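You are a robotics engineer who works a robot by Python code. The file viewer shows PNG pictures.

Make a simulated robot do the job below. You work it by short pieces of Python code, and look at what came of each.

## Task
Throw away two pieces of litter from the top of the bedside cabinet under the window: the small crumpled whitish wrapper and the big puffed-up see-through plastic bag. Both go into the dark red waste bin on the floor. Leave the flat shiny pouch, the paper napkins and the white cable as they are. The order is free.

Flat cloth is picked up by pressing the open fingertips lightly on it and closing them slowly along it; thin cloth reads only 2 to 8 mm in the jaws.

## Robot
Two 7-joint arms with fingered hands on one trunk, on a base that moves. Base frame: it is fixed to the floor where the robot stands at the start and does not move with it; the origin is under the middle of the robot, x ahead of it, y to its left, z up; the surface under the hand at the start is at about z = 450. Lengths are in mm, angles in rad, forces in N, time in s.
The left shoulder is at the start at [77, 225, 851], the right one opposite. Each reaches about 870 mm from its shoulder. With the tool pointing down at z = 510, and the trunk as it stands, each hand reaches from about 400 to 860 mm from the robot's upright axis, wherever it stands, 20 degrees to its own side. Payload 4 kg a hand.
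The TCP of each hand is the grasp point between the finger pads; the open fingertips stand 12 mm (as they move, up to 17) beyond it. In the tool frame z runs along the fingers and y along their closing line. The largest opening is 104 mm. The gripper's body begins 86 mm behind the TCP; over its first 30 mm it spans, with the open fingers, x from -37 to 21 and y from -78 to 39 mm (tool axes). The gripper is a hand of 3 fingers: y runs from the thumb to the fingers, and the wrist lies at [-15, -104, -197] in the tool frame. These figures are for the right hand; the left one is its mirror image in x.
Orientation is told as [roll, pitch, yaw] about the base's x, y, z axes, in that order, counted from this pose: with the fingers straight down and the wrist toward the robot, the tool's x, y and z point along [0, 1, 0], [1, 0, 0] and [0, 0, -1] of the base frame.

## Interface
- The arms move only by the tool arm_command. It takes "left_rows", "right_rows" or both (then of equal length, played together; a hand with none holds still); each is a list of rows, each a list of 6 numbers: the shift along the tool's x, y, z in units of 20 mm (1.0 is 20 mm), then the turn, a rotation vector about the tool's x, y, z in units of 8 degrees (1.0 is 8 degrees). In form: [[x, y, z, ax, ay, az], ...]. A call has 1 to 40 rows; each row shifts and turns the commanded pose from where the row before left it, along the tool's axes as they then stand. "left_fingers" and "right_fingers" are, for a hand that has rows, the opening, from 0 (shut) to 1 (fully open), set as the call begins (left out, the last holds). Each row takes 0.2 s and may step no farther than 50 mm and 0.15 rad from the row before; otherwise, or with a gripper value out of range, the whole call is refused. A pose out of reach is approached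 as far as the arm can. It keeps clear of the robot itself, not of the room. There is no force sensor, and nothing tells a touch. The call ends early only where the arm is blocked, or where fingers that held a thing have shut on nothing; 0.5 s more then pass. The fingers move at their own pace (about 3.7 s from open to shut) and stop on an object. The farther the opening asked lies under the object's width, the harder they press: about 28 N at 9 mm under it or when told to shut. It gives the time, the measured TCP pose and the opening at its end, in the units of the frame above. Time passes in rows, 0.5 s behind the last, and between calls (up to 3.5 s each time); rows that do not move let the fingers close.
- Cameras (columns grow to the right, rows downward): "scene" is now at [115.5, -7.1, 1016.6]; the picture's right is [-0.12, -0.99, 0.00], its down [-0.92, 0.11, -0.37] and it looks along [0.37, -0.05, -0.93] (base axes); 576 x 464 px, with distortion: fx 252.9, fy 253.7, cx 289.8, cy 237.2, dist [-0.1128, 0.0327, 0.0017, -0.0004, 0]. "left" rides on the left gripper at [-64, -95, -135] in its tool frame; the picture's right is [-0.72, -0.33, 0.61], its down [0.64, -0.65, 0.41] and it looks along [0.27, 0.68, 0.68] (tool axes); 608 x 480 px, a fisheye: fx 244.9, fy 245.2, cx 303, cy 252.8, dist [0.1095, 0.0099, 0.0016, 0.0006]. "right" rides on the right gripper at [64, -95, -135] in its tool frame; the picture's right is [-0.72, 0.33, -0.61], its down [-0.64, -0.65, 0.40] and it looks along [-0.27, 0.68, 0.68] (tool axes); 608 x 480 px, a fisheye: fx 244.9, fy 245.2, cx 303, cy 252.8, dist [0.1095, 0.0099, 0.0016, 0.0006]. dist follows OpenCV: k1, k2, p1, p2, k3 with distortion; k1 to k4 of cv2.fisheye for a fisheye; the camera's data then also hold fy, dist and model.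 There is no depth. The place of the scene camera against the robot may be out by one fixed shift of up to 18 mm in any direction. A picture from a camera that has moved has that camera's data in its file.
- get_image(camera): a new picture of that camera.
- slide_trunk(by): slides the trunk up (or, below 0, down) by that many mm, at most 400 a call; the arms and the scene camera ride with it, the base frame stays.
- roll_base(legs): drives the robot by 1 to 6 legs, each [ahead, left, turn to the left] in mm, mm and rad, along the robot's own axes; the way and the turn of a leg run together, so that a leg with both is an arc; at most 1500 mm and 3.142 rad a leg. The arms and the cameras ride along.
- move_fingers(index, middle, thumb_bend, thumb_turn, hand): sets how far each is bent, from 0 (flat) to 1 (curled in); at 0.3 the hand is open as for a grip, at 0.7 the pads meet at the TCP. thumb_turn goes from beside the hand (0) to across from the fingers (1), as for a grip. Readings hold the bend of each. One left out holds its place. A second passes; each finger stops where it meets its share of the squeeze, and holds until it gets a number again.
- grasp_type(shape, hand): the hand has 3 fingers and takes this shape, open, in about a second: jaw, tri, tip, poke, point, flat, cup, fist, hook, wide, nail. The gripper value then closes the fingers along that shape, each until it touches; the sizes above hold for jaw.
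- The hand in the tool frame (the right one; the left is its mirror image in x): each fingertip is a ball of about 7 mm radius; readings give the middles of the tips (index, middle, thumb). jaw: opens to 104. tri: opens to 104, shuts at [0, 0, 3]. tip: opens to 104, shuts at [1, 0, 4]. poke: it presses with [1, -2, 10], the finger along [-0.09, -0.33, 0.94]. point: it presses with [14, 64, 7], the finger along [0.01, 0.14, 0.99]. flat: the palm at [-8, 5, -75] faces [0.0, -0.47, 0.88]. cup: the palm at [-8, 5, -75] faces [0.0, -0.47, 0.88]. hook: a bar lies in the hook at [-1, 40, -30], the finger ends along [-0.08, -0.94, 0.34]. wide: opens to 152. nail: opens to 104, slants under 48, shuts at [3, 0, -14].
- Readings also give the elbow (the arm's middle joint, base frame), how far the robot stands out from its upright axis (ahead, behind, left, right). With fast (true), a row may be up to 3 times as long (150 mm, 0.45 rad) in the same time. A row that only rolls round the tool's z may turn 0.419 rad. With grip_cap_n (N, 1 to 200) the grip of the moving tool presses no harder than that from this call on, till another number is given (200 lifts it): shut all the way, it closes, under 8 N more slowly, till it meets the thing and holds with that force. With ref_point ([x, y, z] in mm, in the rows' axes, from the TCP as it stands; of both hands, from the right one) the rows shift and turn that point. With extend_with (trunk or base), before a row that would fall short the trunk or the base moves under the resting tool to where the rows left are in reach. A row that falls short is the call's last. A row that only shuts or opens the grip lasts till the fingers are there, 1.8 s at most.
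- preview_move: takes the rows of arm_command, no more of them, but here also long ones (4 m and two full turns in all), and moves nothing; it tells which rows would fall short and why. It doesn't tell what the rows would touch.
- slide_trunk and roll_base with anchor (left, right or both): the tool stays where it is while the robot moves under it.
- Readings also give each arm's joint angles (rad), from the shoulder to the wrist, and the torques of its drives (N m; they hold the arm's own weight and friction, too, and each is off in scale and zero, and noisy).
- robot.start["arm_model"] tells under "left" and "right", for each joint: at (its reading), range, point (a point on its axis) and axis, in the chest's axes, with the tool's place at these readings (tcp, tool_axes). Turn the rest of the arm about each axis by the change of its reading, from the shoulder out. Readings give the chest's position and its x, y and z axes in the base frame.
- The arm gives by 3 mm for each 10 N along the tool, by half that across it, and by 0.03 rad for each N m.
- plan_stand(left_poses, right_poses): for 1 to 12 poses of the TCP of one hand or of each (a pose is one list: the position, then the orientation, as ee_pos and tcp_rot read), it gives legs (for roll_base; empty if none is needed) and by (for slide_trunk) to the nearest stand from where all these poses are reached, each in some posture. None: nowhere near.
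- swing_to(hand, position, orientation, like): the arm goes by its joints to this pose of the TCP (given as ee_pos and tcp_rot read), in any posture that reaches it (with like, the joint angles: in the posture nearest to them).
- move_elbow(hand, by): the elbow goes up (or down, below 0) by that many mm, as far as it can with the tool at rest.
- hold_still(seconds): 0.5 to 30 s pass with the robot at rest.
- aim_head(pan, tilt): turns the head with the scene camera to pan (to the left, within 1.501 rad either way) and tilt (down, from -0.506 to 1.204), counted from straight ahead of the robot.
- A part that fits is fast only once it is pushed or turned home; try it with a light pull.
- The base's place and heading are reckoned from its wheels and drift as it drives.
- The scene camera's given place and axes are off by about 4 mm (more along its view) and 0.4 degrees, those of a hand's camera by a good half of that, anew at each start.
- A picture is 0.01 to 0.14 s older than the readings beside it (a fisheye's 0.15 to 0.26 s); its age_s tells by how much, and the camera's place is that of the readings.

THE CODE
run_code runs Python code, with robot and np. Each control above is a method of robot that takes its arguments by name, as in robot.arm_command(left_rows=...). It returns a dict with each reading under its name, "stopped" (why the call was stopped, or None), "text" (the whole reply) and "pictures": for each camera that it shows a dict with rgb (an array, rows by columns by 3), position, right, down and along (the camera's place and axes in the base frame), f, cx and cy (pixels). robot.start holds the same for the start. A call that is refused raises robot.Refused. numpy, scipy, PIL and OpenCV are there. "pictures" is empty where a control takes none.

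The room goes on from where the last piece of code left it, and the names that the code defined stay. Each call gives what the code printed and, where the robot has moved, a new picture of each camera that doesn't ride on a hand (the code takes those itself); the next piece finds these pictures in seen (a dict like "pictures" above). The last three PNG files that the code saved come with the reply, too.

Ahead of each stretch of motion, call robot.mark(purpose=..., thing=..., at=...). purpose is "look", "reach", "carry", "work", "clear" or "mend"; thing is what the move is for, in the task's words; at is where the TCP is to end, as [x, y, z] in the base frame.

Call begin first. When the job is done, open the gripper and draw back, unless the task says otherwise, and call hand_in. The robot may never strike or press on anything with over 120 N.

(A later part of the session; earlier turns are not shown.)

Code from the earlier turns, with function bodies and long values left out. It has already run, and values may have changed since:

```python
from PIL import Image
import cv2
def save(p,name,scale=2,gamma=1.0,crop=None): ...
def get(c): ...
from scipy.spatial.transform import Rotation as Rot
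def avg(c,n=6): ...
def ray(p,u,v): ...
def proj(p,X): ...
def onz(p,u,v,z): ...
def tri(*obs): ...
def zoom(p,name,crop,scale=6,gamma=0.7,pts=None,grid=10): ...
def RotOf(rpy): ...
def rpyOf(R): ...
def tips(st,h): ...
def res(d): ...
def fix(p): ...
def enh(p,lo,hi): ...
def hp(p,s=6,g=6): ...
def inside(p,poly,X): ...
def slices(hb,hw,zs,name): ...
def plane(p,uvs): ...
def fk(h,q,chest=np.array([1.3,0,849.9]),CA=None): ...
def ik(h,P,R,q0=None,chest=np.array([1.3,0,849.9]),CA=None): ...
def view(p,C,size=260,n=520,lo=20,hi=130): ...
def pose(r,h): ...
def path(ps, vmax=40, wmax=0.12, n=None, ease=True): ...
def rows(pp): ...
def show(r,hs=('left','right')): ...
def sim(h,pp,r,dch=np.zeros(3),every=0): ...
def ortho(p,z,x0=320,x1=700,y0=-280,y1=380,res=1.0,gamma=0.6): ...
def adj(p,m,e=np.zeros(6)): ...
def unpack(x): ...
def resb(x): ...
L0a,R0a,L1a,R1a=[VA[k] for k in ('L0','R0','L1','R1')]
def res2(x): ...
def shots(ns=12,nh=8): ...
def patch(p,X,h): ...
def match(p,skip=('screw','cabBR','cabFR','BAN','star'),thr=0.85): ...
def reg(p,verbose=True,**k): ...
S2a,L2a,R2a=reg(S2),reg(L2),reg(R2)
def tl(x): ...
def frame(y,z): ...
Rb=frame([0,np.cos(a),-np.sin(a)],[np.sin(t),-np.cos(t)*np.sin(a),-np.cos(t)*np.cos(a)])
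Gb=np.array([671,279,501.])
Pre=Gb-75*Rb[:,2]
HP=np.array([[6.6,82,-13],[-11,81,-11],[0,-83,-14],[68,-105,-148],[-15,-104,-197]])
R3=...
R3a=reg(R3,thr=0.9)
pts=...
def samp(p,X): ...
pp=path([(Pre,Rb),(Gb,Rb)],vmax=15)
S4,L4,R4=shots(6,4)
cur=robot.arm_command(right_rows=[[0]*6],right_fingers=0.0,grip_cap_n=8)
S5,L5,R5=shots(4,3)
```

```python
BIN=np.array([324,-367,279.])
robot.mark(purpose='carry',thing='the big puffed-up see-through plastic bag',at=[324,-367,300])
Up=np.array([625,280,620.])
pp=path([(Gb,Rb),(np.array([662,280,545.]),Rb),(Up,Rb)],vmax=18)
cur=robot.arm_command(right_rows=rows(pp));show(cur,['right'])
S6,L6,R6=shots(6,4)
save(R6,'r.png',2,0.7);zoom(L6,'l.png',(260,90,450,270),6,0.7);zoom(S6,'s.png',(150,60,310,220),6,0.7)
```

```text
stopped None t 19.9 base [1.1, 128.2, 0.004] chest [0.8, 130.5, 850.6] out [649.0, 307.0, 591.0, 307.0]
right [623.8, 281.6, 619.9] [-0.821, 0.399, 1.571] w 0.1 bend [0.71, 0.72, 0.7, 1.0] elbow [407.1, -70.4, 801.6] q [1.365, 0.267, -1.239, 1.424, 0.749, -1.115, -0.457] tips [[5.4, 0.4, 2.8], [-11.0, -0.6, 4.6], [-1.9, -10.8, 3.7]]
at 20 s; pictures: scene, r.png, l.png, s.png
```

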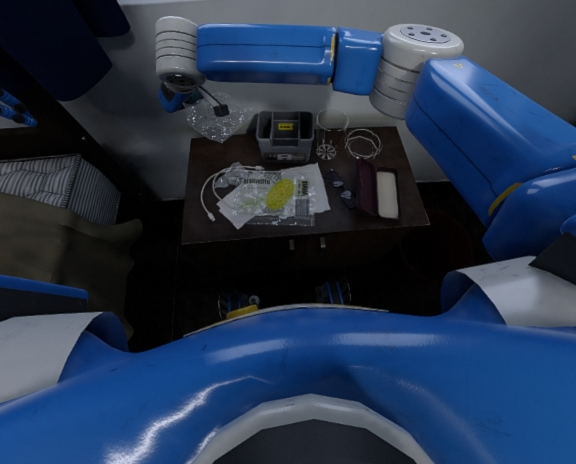

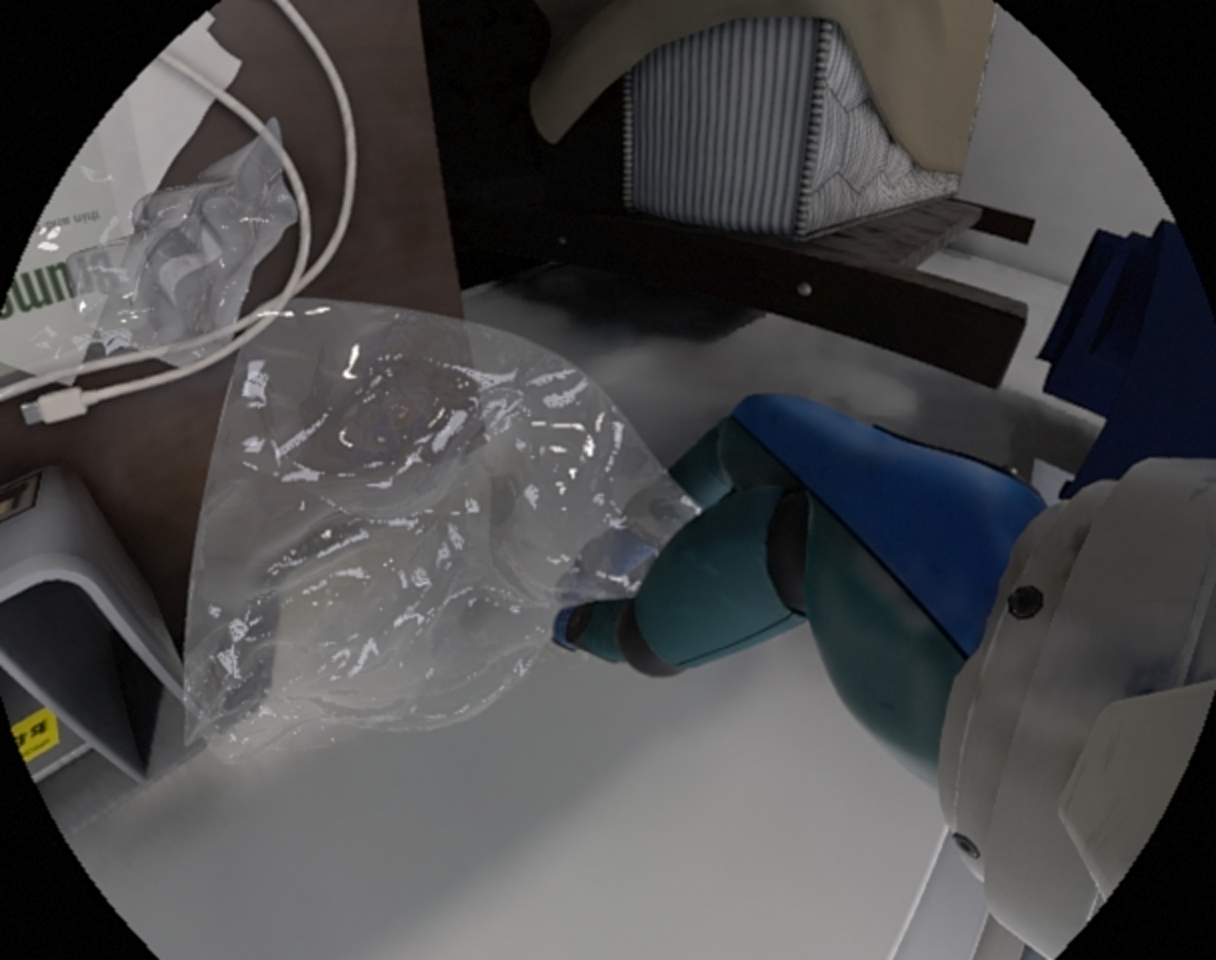

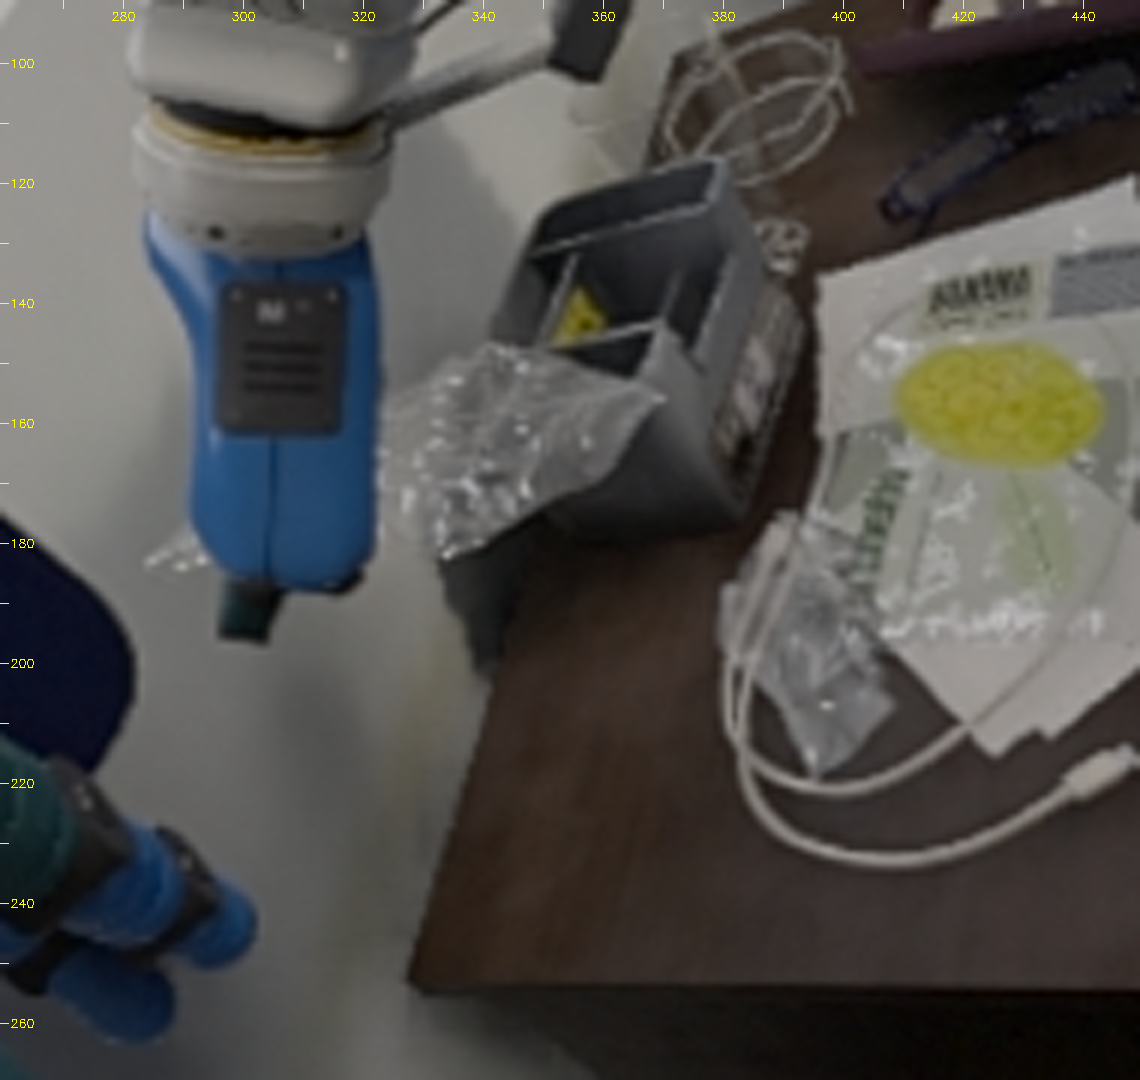

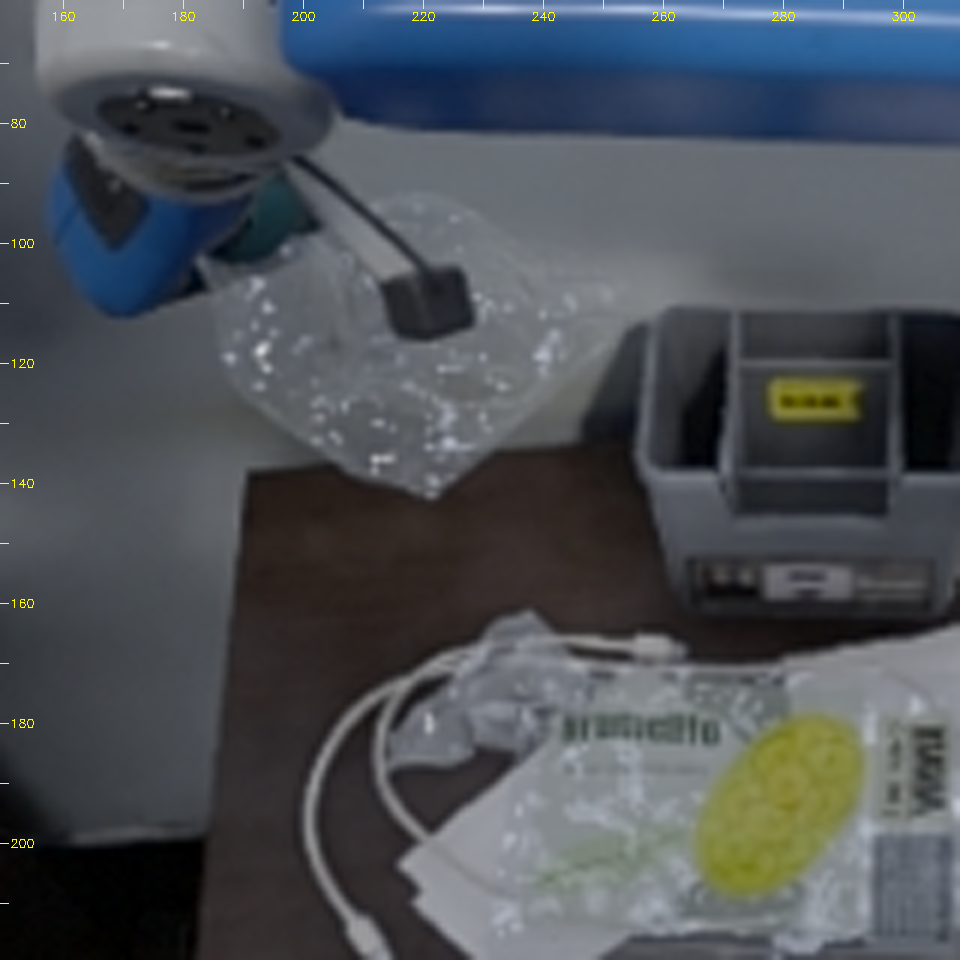

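```python
P,R=pose(cur,'right')
c1=tri((R6,135,149),(L6,370,156),(S6,221,142));c2=tri((R6,93,372),(S6,254,112),(L6,343,146));print(c1,c2,c1[0]-P,c2[0]-P)
BP=np.array([R.T@(c1[0]-P),R.T@(c2[0]-P),R.T@[20,50,10],R.T@[-60,25,-40]])
def Rz(d): return Rot.from_euler('z',d,degrees=True).as_matrix()
Rd=Rz(-35)@Rb;Db=np.array([349,-368,275.])
wp=[(Up,Rb),(np.array([575,130,680.]),Rz(-10)@Rb),(np.array([525,-130,670.]),Rz(-25)@Rb),(np.array([440,-360,570.]),Rd),(np.array([358,-372,410.]),Rd),(Db,Rd)]
pp=path(wp,vmax=40);print(len(pp),max(np.linalg.norm(r[:3]) for r in rows(pp))*20)
print((Db+BP@Rd.T-BIN).round(),(Db+HP@Rd.T-BIN).round())
sim('right',pp,cur,every=3)
pv=robot.preview_move(right_rows=rows(pp));print(pv['text'])
```

```text
(array([503.7, 232.1, 598.4]), [1.2, 1.1, 1.2]) (array([593.8, 157.6, 588.9]), [3.3, 0.9, 4.2]) [-120.1  -49.5  -21.5] [ -30. -124.  -31.]
29 46.472818228744586
[[-102.   27.  -25.]
 [ -71.  -85.  -35.]
 [  70.   28.    6.]
 [ -10.   54.  -44.]] [[  58.   70.  -32.]
 [  71.   65.  -21.]
 [ -25.  -55.   37.]
 [-146.   25.   84.]
 [-107.   44.  170.]]
   [625. 280. 620.] [ 1.36  0.27 -1.24  1.42  0.75 -1.11 -0.46] [[404.0, -69.0, 802.0], [491.0, 241.0, 795.0]]
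   [599. 210. 659.] [ 1.35  0.48 -1.19  1.73  0.77 -1.27 -0.35] [[405.0, -134.0, 818.0], [462.0, 182.0, 834.0]]
   [569. 103. 680.] [ 1.27  0.76 -1.13  2.04  0.79 -1.38 -0.25] [[380.0, -225.0, 829.0], [430.0, 92.0, 855.0]]
   [548. -12. 677.] [ 1.14  1.09 -1.06  2.25  0.82 -1.33 -0.23] [[317.0, -316.0, 842.0], [409.0, -8.0, 852.0]]
   [ 526. -126.  670.] [ 0.99  1.45 -1.01  2.35  0.86 -1.14 -0.25] [[226.0, -381.0, 877.0], [388.0, -106.0, 845.0]]
   [ 494. -250.  644.] [ 0.81  1.84 -1.07  2.35  0.84 -0.74 -0.28] [[123.0, -401.0, 939.0], [358.0, -219.0, 819.0]]
   [ 454. -349.  590.] [ 0.66  1.99 -1.25  2.24  0.54 -0.42 -0.08] [[85.0, -396.0, 965.0], [321.0, -307.0, 765.0]]
   [ 399. -368.  509.] [ 0.52  1.92 -1.42  2.21 -0.2  -0.43  0.54] [[92.0, -403.0, 942.0], [267.0, -323.0, 684.0]]
   [ 356. -372.  395.] [ 0.32  1.66 -1.47  2.01 -0.65 -0.56  0.86] [[111.0, -414.0, 858.0], [224.0, -327.0, 570.0]]
   [ 349. -369.  289.] [ 0.23  1.36 -1.47  1.67 -0.83 -0.58  0.98] [[122.0, -399.0, 761.0], [217.0, -324.0, 464.0]]
right q [ 0.22  1.32 -1.46  1.62 -0.86 -0.57  1.  ] err 0.0 elbow,wrist [[122.0, -395.0, 749.0], [217.0, -323.0, 450.0]]
every row is in reach
right fingertips at the last pose, as now bent (base frame): [[347.0, -366.0, 268.0], [358.0, -371.0, 279.0], [346.0, -377.0, 276.0]]
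at 20 s; pictures: scene
```

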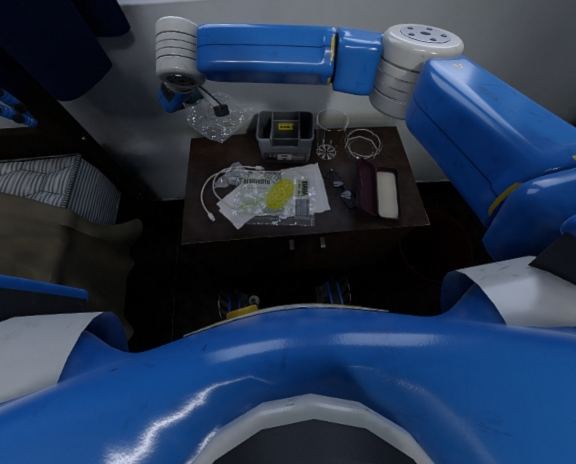

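```python
def side(a,t):
    a,t=np.radians([a,t]);return frame([0,np.cos(a),-np.sin(a)],[np.sin(t),-np.cos(t)*np.sin(a),-np.cos(t)*np.cos(a)])
Rd=Rz(-45)@side(6,52);Db=np.array([359,-368,286.])
wp=[(Up,Rb),(np.array([578,130,680.]),Rz(-10)@side(23,47)),(np.array([540,-130,675.]),Rz(-25)@side(19,48)),(np.array([460,-365,580.]),Rz(-40)@side(12,50)),(np.array([370,-372,420.]),Rd),(Db,Rd)]
pp=path(wp,vmax=40);print(len(pp),max(np.linalg.norm(r[:3]) for r in rows(pp))*20)
print((Db+BP@Rd.T-BIN).round(),(Db+HP@Rd.T-BIN).round())
sim('right',pp,cur,every=4)
pv=robot.preview_move(right_rows=rows(pp));print(pv['text'])
if 'every row is in reach' in pv['text']:
    robot.mark(purpose='carry',thing='the big puffed-up see-through plastic bag',at=Db.tolist())
    cur=robot.arm_command(right_rows=rows(pp));show(cur,['right'])
    S7,L7,R7=shots(10,8)
    save(R7,'r.png',2,0.55);save(L7,'l.png',2,0.55);save(S7,'s.png',2,0.5)
```

```text
29 47.405984463509654
[[-77.  51. -38.]
 [-59. -62. -61.]
 [ 79.  19.  33.]
 [ 19.  64. -29.]] [[  83.   67.    1.]
 [  92.   58.   14.]
 [ -31.  -51.   24.]
 [-148.   40.   55.]
 [-132.   39.  150.]]
   [625. 280. 620.] [ 1.36  0.27 -1.24  1.42  0.75 -1.11 -0.46] [[404.0, -69.0, 802.0], [491.0, 241.0, 795.0]]
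   [589. 174. 673.] [ 1.33  0.58 -1.16  1.84  0.78 -1.32 -0.32] [[400.0, -164.0, 825.0], [451.0, 152.0, 848.0]]
   [562.  25. 679.] [ 1.17  0.99 -1.08  2.18  0.79 -1.32 -0.24] [[339.0, -291.0, 834.0], [420.0, 20.0, 852.0]]
   [ 540. -129.  675.] [ 0.96  1.48 -0.99  2.33  0.84 -1.05 -0.24] [[218.0, -385.0, 878.0], [395.0, -119.0, 844.0]]
   [ 499. -298.  635.] [ 0.69  1.94 -1.11  2.27  0.61 -0.46 -0.02] [[98.0, -398.0, 957.0], [347.0, -274.0, 797.0]]
   [ 439. -368.  552.] [ 0.6   1.96 -1.43  2.2  -0.47 -0.43  0.98] [[87.0, -400.0, 953.0], [281.0, -332.0, 706.0]]
   [ 368. -372.  406.] [ 0.33  1.63 -1.58  1.97 -1.01 -0.81  1.4 ] [[113.0, -414.0, 848.0], [201.0, -332.0, 550.0]]
   [ 359. -368.  286.] [ 0.26  1.28 -1.6   1.56 -1.13 -0.86  1.52] [[129.0, -390.0, 738.0], [192.0, -328.0, 429.0]]
right q [ 0.26  1.28 -1.6   1.56 -1.13 -0.86  1.52] err 0.0 elbow,wrist [[129.0, -390.0, 738.0], [192.0, -328.0, 429.0]]
every row is in reach
right fingertips at the last pose, as now bent (base frame): [[359.0, -365.0, 279.0], [366.0, -373.0, 291.0], [354.0, -376.0, 284.0]]
stopped None t 26.6 base [1.1, 128.2, 0.004] chest [-0.3, 128.5, 849.0] out [480.0, 307.0, 589.0, 585.0]
right [359.1, -368.5, 284.4] [-0.906, 0.101, 0.784] w 0.1 bend [0.71, 0.72, 0.7, 1.0] elbow [126.3, -392.2, 737.4] q [0.25, 1.285, -1.588, 1.573, -1.131, -0.859, 1.51] tips [[7.3, -0.4, 3.6], [-11.0, -0.6, 4.6], [-0.6, -10.5, 4.2]]
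at 27 s; pictures: scene, r.png, l.png, s.png
```

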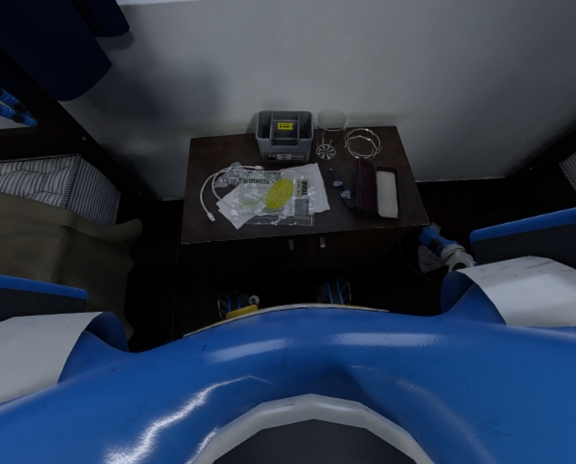

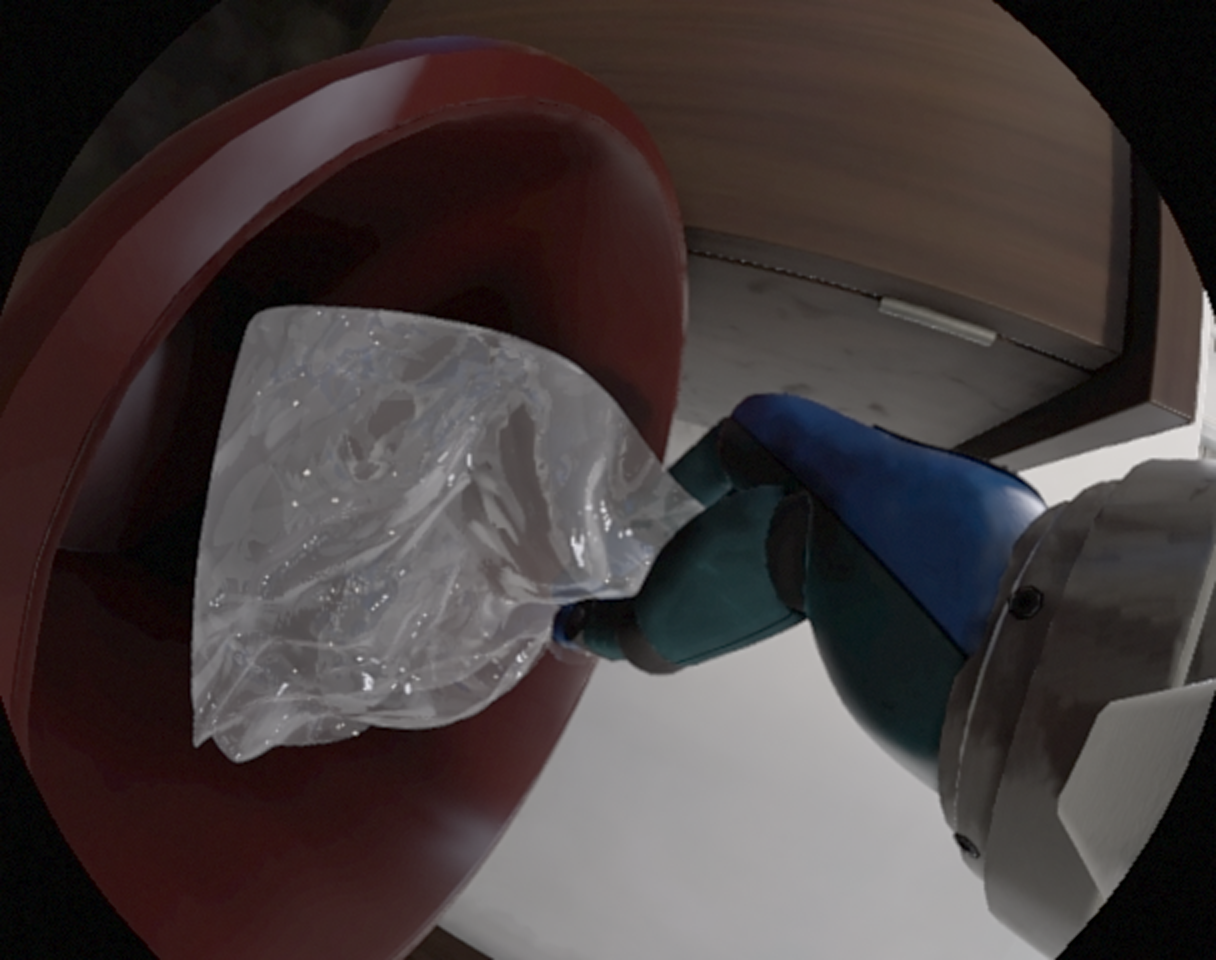

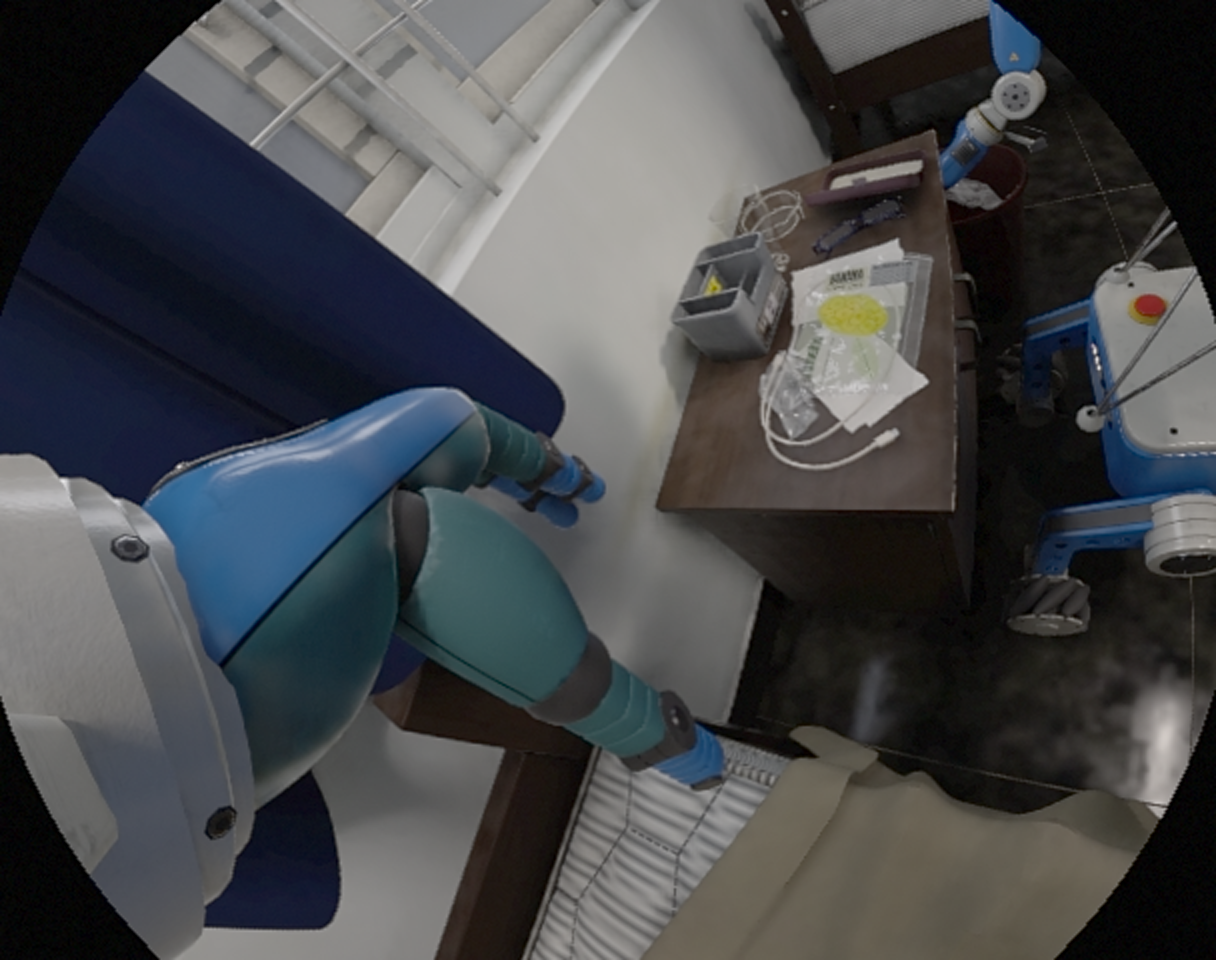

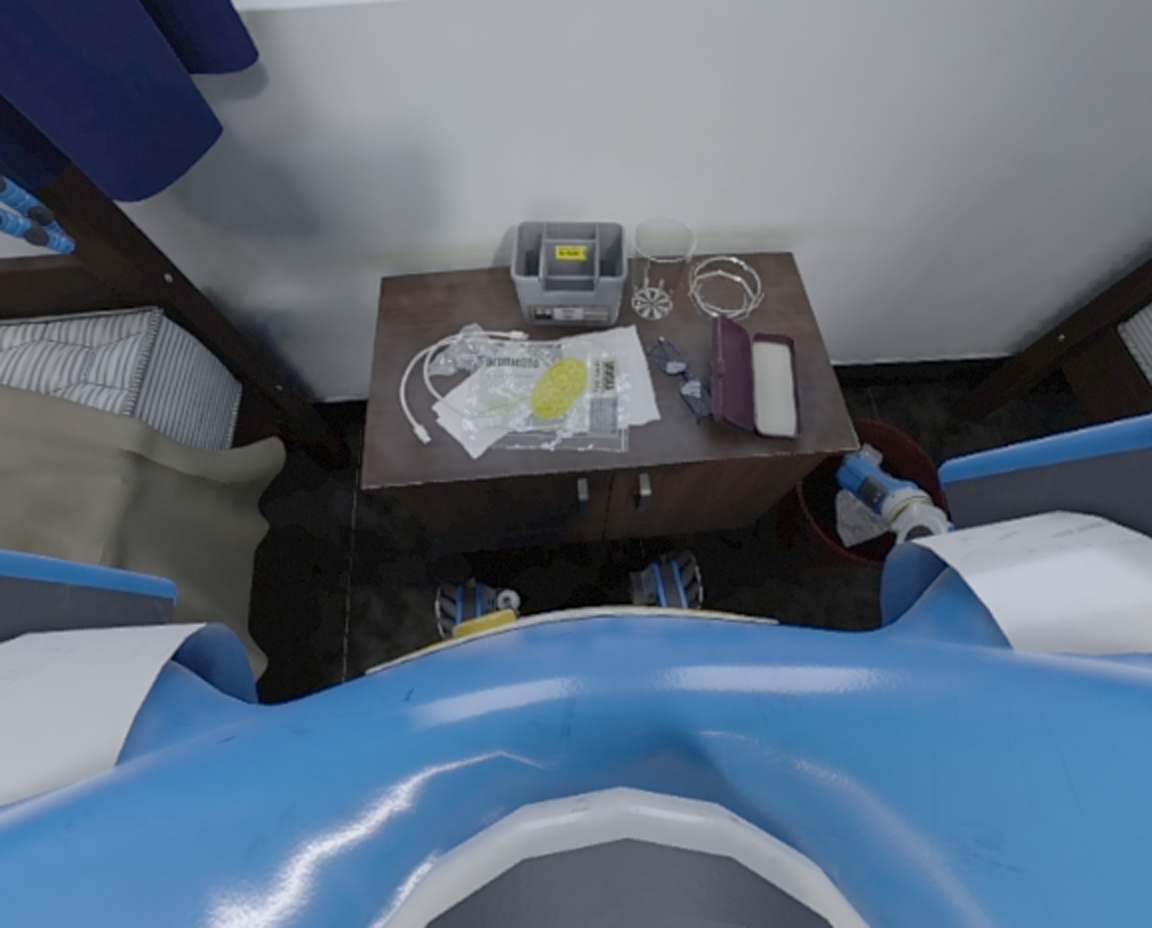

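```python
robot.mark(purpose='clear',thing='the big puffed-up see-through plastic bag',at=Db.tolist())
cur=robot.arm_command(right_rows=[[0]*6],right_fingers=0.7);show(cur,['right'])
S8,L8,R8=shots(16,12)
save(R8,'r.png',2,0.55);zoom(L8,'l.png',(360,155,440,240),12,0.8);zoom(S8,'s.png',(195,145,275,215),12,0.8)
```

```text
stopped None t 27.6 base [1.2, 128.2, 0.004] chest [-0.3, 128.5, 849.0] out [480.0, 307.0, 589.0, 585.0]
right [359.0, -368.5, 284.3] [-0.907, 0.102, 0.783] w 103.9 bend [0.3, 0.3, 0.34, 0.97] elbow [126.3, -392.2, 737.4] q [0.25, 1.285, -1.587, 1.573, -1.131, -0.859, 1.51] tips [[6.2, 58.0, 3.4], [-11.2, 59.2, 3.7], [0.7, -59.7, 1.2]]
at 28 s; pictures: scene, r.png, l.png, s.png
```

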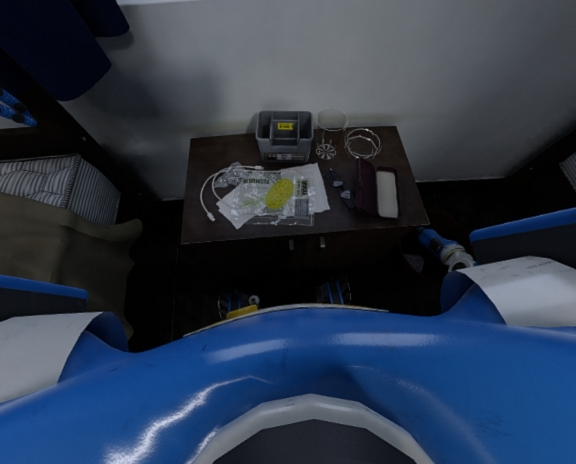

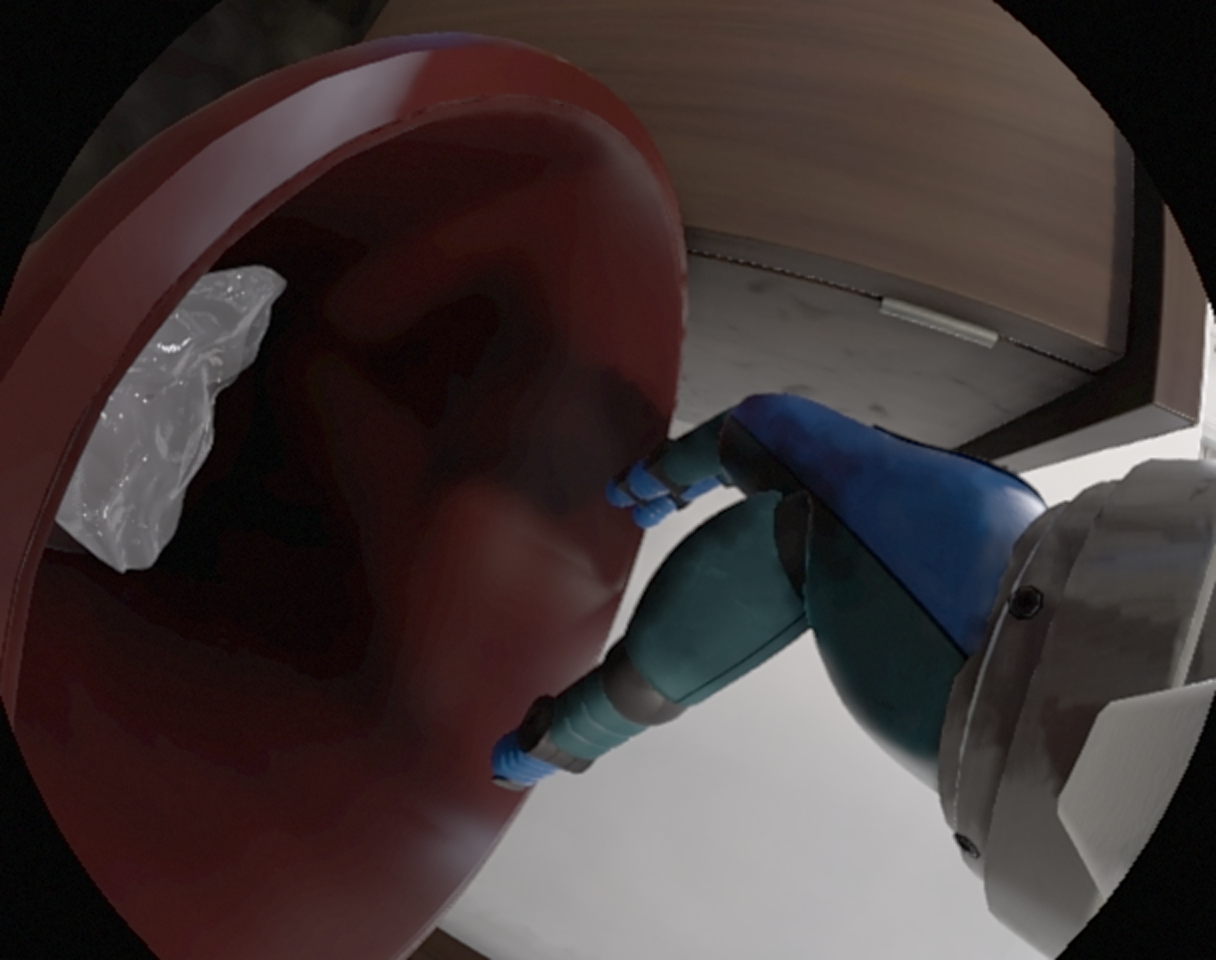

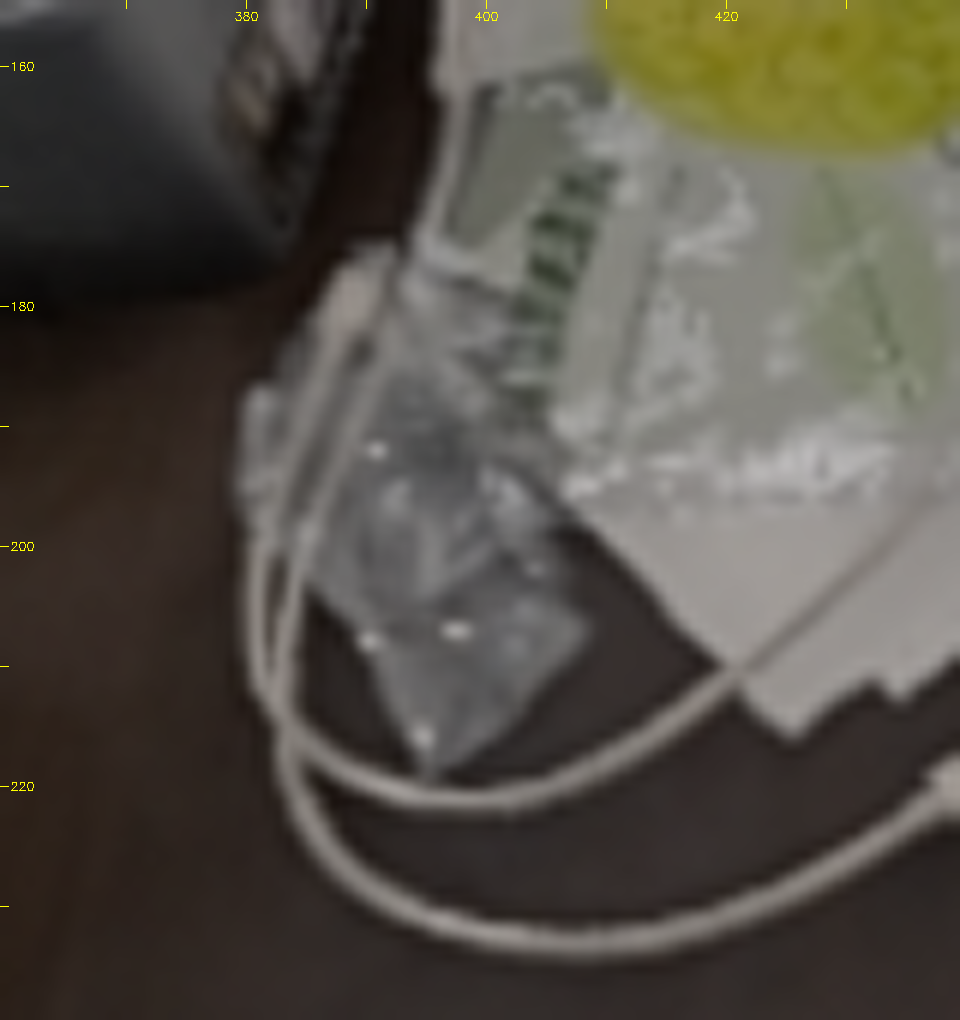

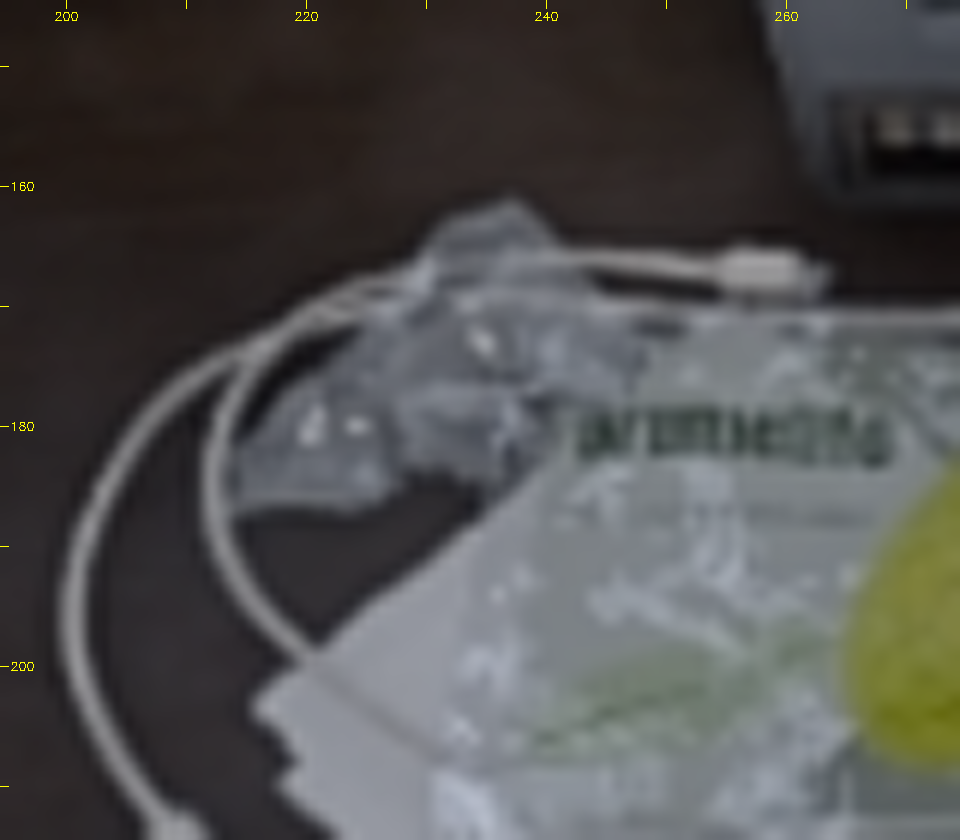

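```python
S8a,L8a=reg(S8),reg(L8)
R6a=reg(R6)
zoom(enh(R6,10,170),'r.png',(10,45,170,205),7,0.9)
zoom(enh(R5,10,150),'r5.png',(10,0,230,150),5,0.9)
Image.fromarray(np.hstack([ortho(p,458,430,580,160,320,0.33) for p in (S8a,L8a,R6a)])).save('o.png')
```

```text
{'plug1': [0.6, -0.6], 'plug2': [0.6, -0.7], 'napBR': [0.3, 0.3], 'napFR': [0.3, 0.3], 'napF': [0.8, -0.2], 'napL': [0.6, -0.2], 'lito': [0.4, 0.4], 'pouchFR': [-0.6, 1.2], 'cabFL': [1.1, -1.4], 'yelT': [0.7, -2.6], 'yelB': [1.6, 0.6]}
  shift [-0.8 -0.5  1.7] [-0.001  -0.0005 -0.0012]
{'plug1': [-1.4, -1.4], 'plug2': [-0.8, -4.4], 'napBR': [0.2, -3.7], 'napFR': [-1.6, -3.3], 'napF': [-1.6, -1.4], 'napL': [-1.4, -0.7], 'pouchFR': [-1.8, -1.9], 'cabFL': [-1.4, -1.3], 'yelT': [-1.7, -5.2], 'yelB': [-0.6, -2.3]}
  shift [ 1.7 -0.2 -0.5] [-0.0025  0.0004  0.0002]
{'plug2': [-0.6, -2.2], 'napL': [-0.6, -0.6]}
  shift [ 0.7  1.2 -1.9] [ 0.0037  0.0024 -0.002 ]
at 28 s; pictures: r.png, r5.png, o.png
```

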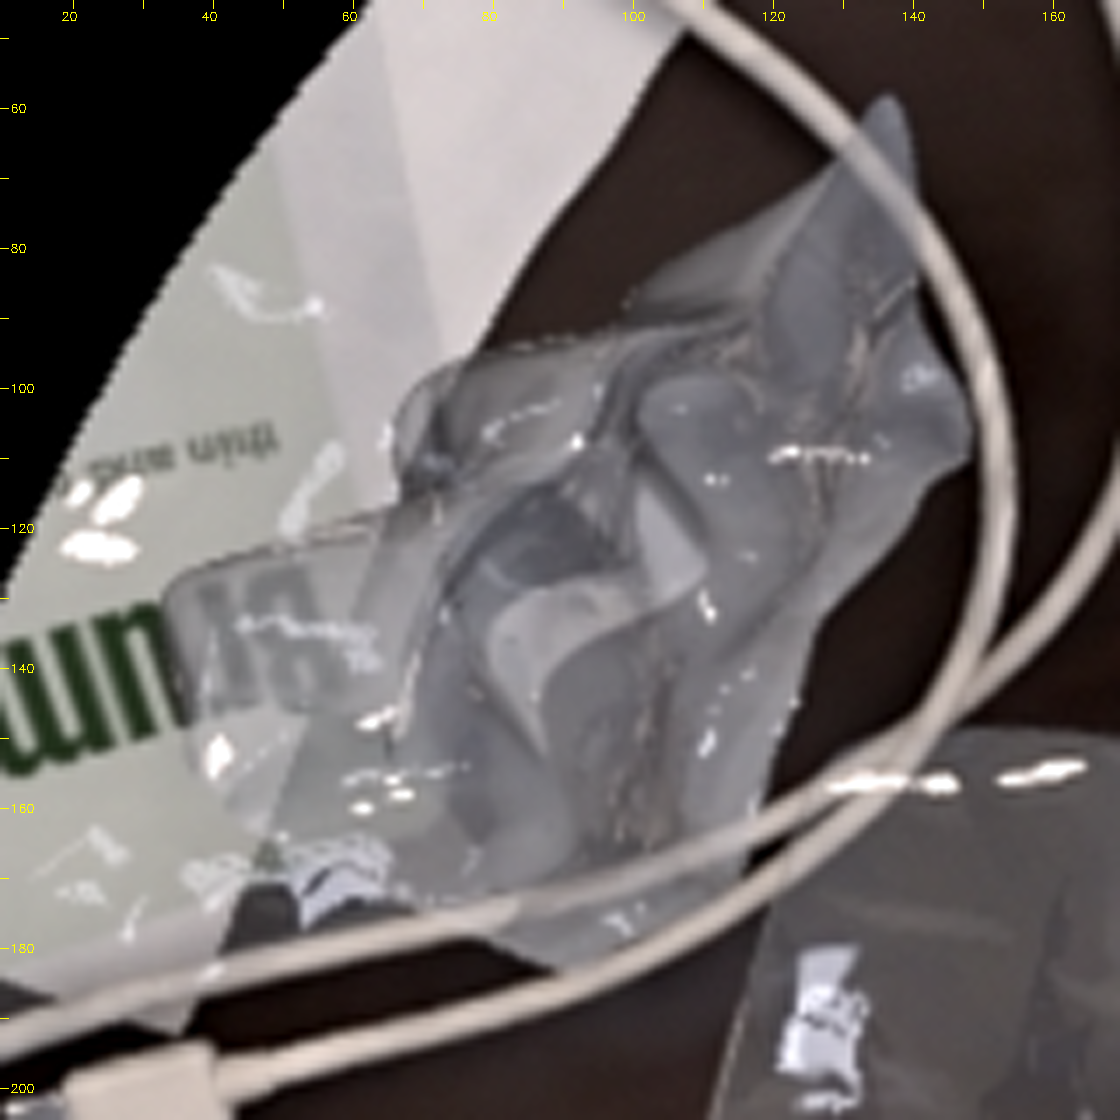

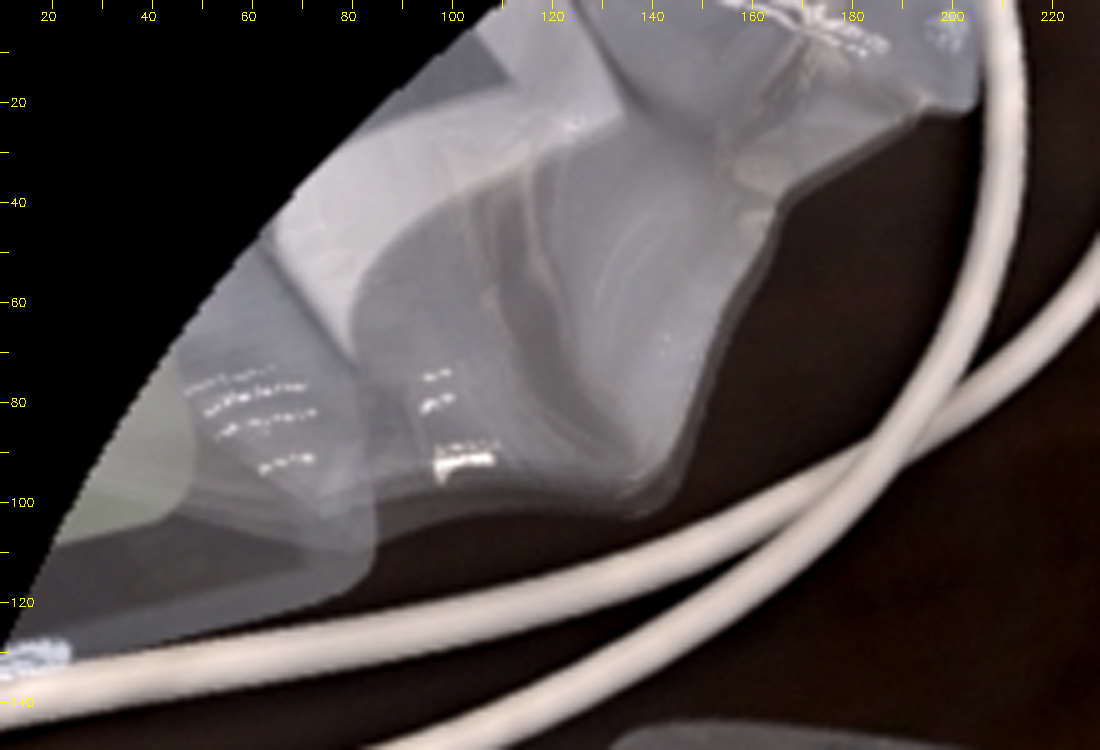

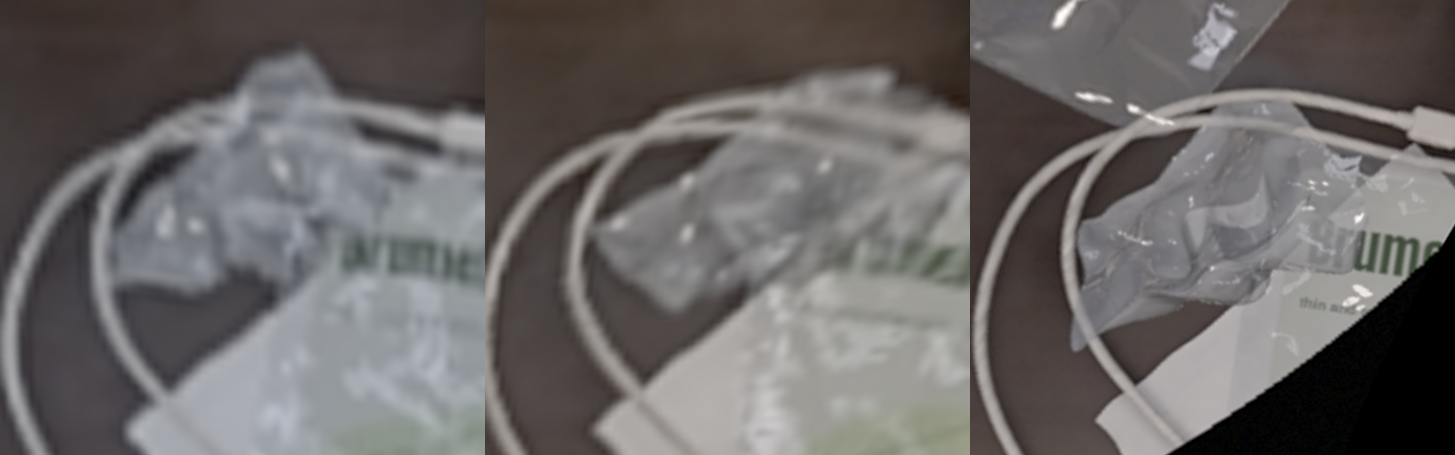

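```python
wS=[(213.5,187.5),(214,182),(221,175),(226,171),(229,166),(231,163),(237,160.7),(241,165),(244,170),(249,173),(247,179),(242,182),(235,186),(229,184.5),(225,187.5)]
wL=[(395,219),(389,207),(385,203),(379,197),(379.5,187),(383,183),(392,175),(397,176),(404,180),(405,192),(407,200),(409,207),(403,213)]
wR=[(136,57),(140,64),(141,90),(149,102),(148,110),(141,115),(137,123),(126,135),(117,165),(112,178),(103,184),(90,183),(75,177),(50,168),(38,158),(33,130),(40,124),(66,117),(66,104),(73,96),(97,92),(101,84),(128,70)]
G=np.stack(np.meshgrid(np.arange(420,560,1.),np.arange(170,310,1.),np.arange(453,520,2.),indexing='ij'),-1).reshape(-1,3)
hw3=inside(S8a,wS,G)&inside(L8a,wL,G)&inside(R6a,wR,G)
uv=proj(R5,G);from matplotlib.path import Path
hw3&=Path([(206,-300),(206,20),(196,23),(167,40),(150,80),(144,100),(135,104),(110,101),(80,111),(45,103),(-300,80),(-300,-300)]).contains_points(uv)
bg=ortho(L0a,455,420,560,170,310,0.4);ims=[]
for z in (455,461,467,473,479,485,491,497,503):
    im=bg.copy()
    for x,y,_ in G[hw3&(abs(G[:,2]-z)<1)]: cv2.circle(im,(int((310-y)*2.5),int((560-x)*2.5)),0,(255,60,0),-1)
    for x in range(420,560,20): cv2.putText(im,str(x),(2,int((560-x)*2.5)+3),0,0.35,(255,255,0))
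    for y in range(180,310,20): cv2.putText(im,str(y),(int((310-y)*2.5)-10,345),0,0.35,(0,0,255))
    cv2.putText(im,'z=%d'%z,(260,20),0,0.6,(255,255,255));ims.append(im)
Image.fromarray(np.vstack([np.hstack(ims[i:i+3]) for i in range(0,9,3)])).save('h.png')
print(tri((S8a,214,186.5),(L8a,408.5,207),(R6a,136,58)),tri((S8a,214.5,182),(L8a,395,219),(R6a,148,108),(R5,203,20)),tri((S8a,237,161),(L8a,381,186.5),(R6a,103,183),(R5,138,101)))
print('mark',tri((R6a,88,155),(R5,81,73)),tri((R6a,110,126),(R5,135,23)))
```

```text
Traceback (most recent call last):
  File "code28", line 7, in <module>
    uv=proj(R5,G);from matplotlib.path import Path
                  ^^^^^^^^^^^^^^^^^^^^^^^^^^^^^^^^
ModuleNotFoundError: No module named 'matplotlib'
at 28 s; pictures: none, as the robot has not moved
```

```python
poly=np.array([(206,-300),(206,20),(196,23),(167,40),(150,80),(144,100),(135,104),(110,101),(80,111),(45,103),(-300,80),(-300,-300)],np.float32)
for i in np.where(hw3)[0]:
    if cv2.pointPolygonTest(poly,(float(uv[i,0]),float(uv[i,1])),False)<0: hw3[i]=False
bg=ortho(L0a,455,420,560,170,310,0.4)
def wsl(hw3):
    ims=[]
    for z in (455,461,467,473,479,485,491,497,503):
        im=bg.copy()
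        for x,y,_ in G[hw3&(abs(G[:,2]-z)<1)]: cv2.circle(im,(int((310-y)*2.5),int((560-x)*2.5)),1,(255,60,0),-1)
        for x in range(420,560,20): cv2.putText(im,str(x),(2,int((560-x)*2.5)+3),0,0.35,(255,255,0))
        for y in range(180,310,20): cv2.putText(im,str(y),(int((310-y)*2.5)-10,345),0,0.35,(0,0,255))
        cv2.putText(im,'z=%d'%z,(260,20),0,0.6,(255,255,255));ims.append(im)
    Image.fromarray(np.vstack([np.hstack(ims[i:i+3]) for i in range(0,9,3)])).save('h.png')
wsl(hw3)
print(tri((S8a,214,186.5),(L8a,408.5,207),(R6a,136,58)),tri((S8a,214.5,182),(L8a,395,219),(R6a,148,108),(R5,203,20)),tri((S8a,237,161),(L8a,381,186.5),(R6a,103,183),(R5,138,101)))
print('mark',tri((R6a,88,155),(R5,81,73)),tri((R6a,110,126),(R5,135,23)))
```

```text
(array([467. , 276.2, 486.2]), [2.8, 1.9, 1.2]) (array([505.4, 283.1, 455.7]), [1.2, 0.5, 1.1, 0.2]) (array([533.4, 222.5, 499. ]), [8.9, 3.7, 5.7, 9.5])
mark (array([520.3, 222.1, 481.5]), [0.2, 0.2]) (array([507.6, 245.8, 473.6]), [0.4, 0.4])
at 28 s; pictures: h.png
```

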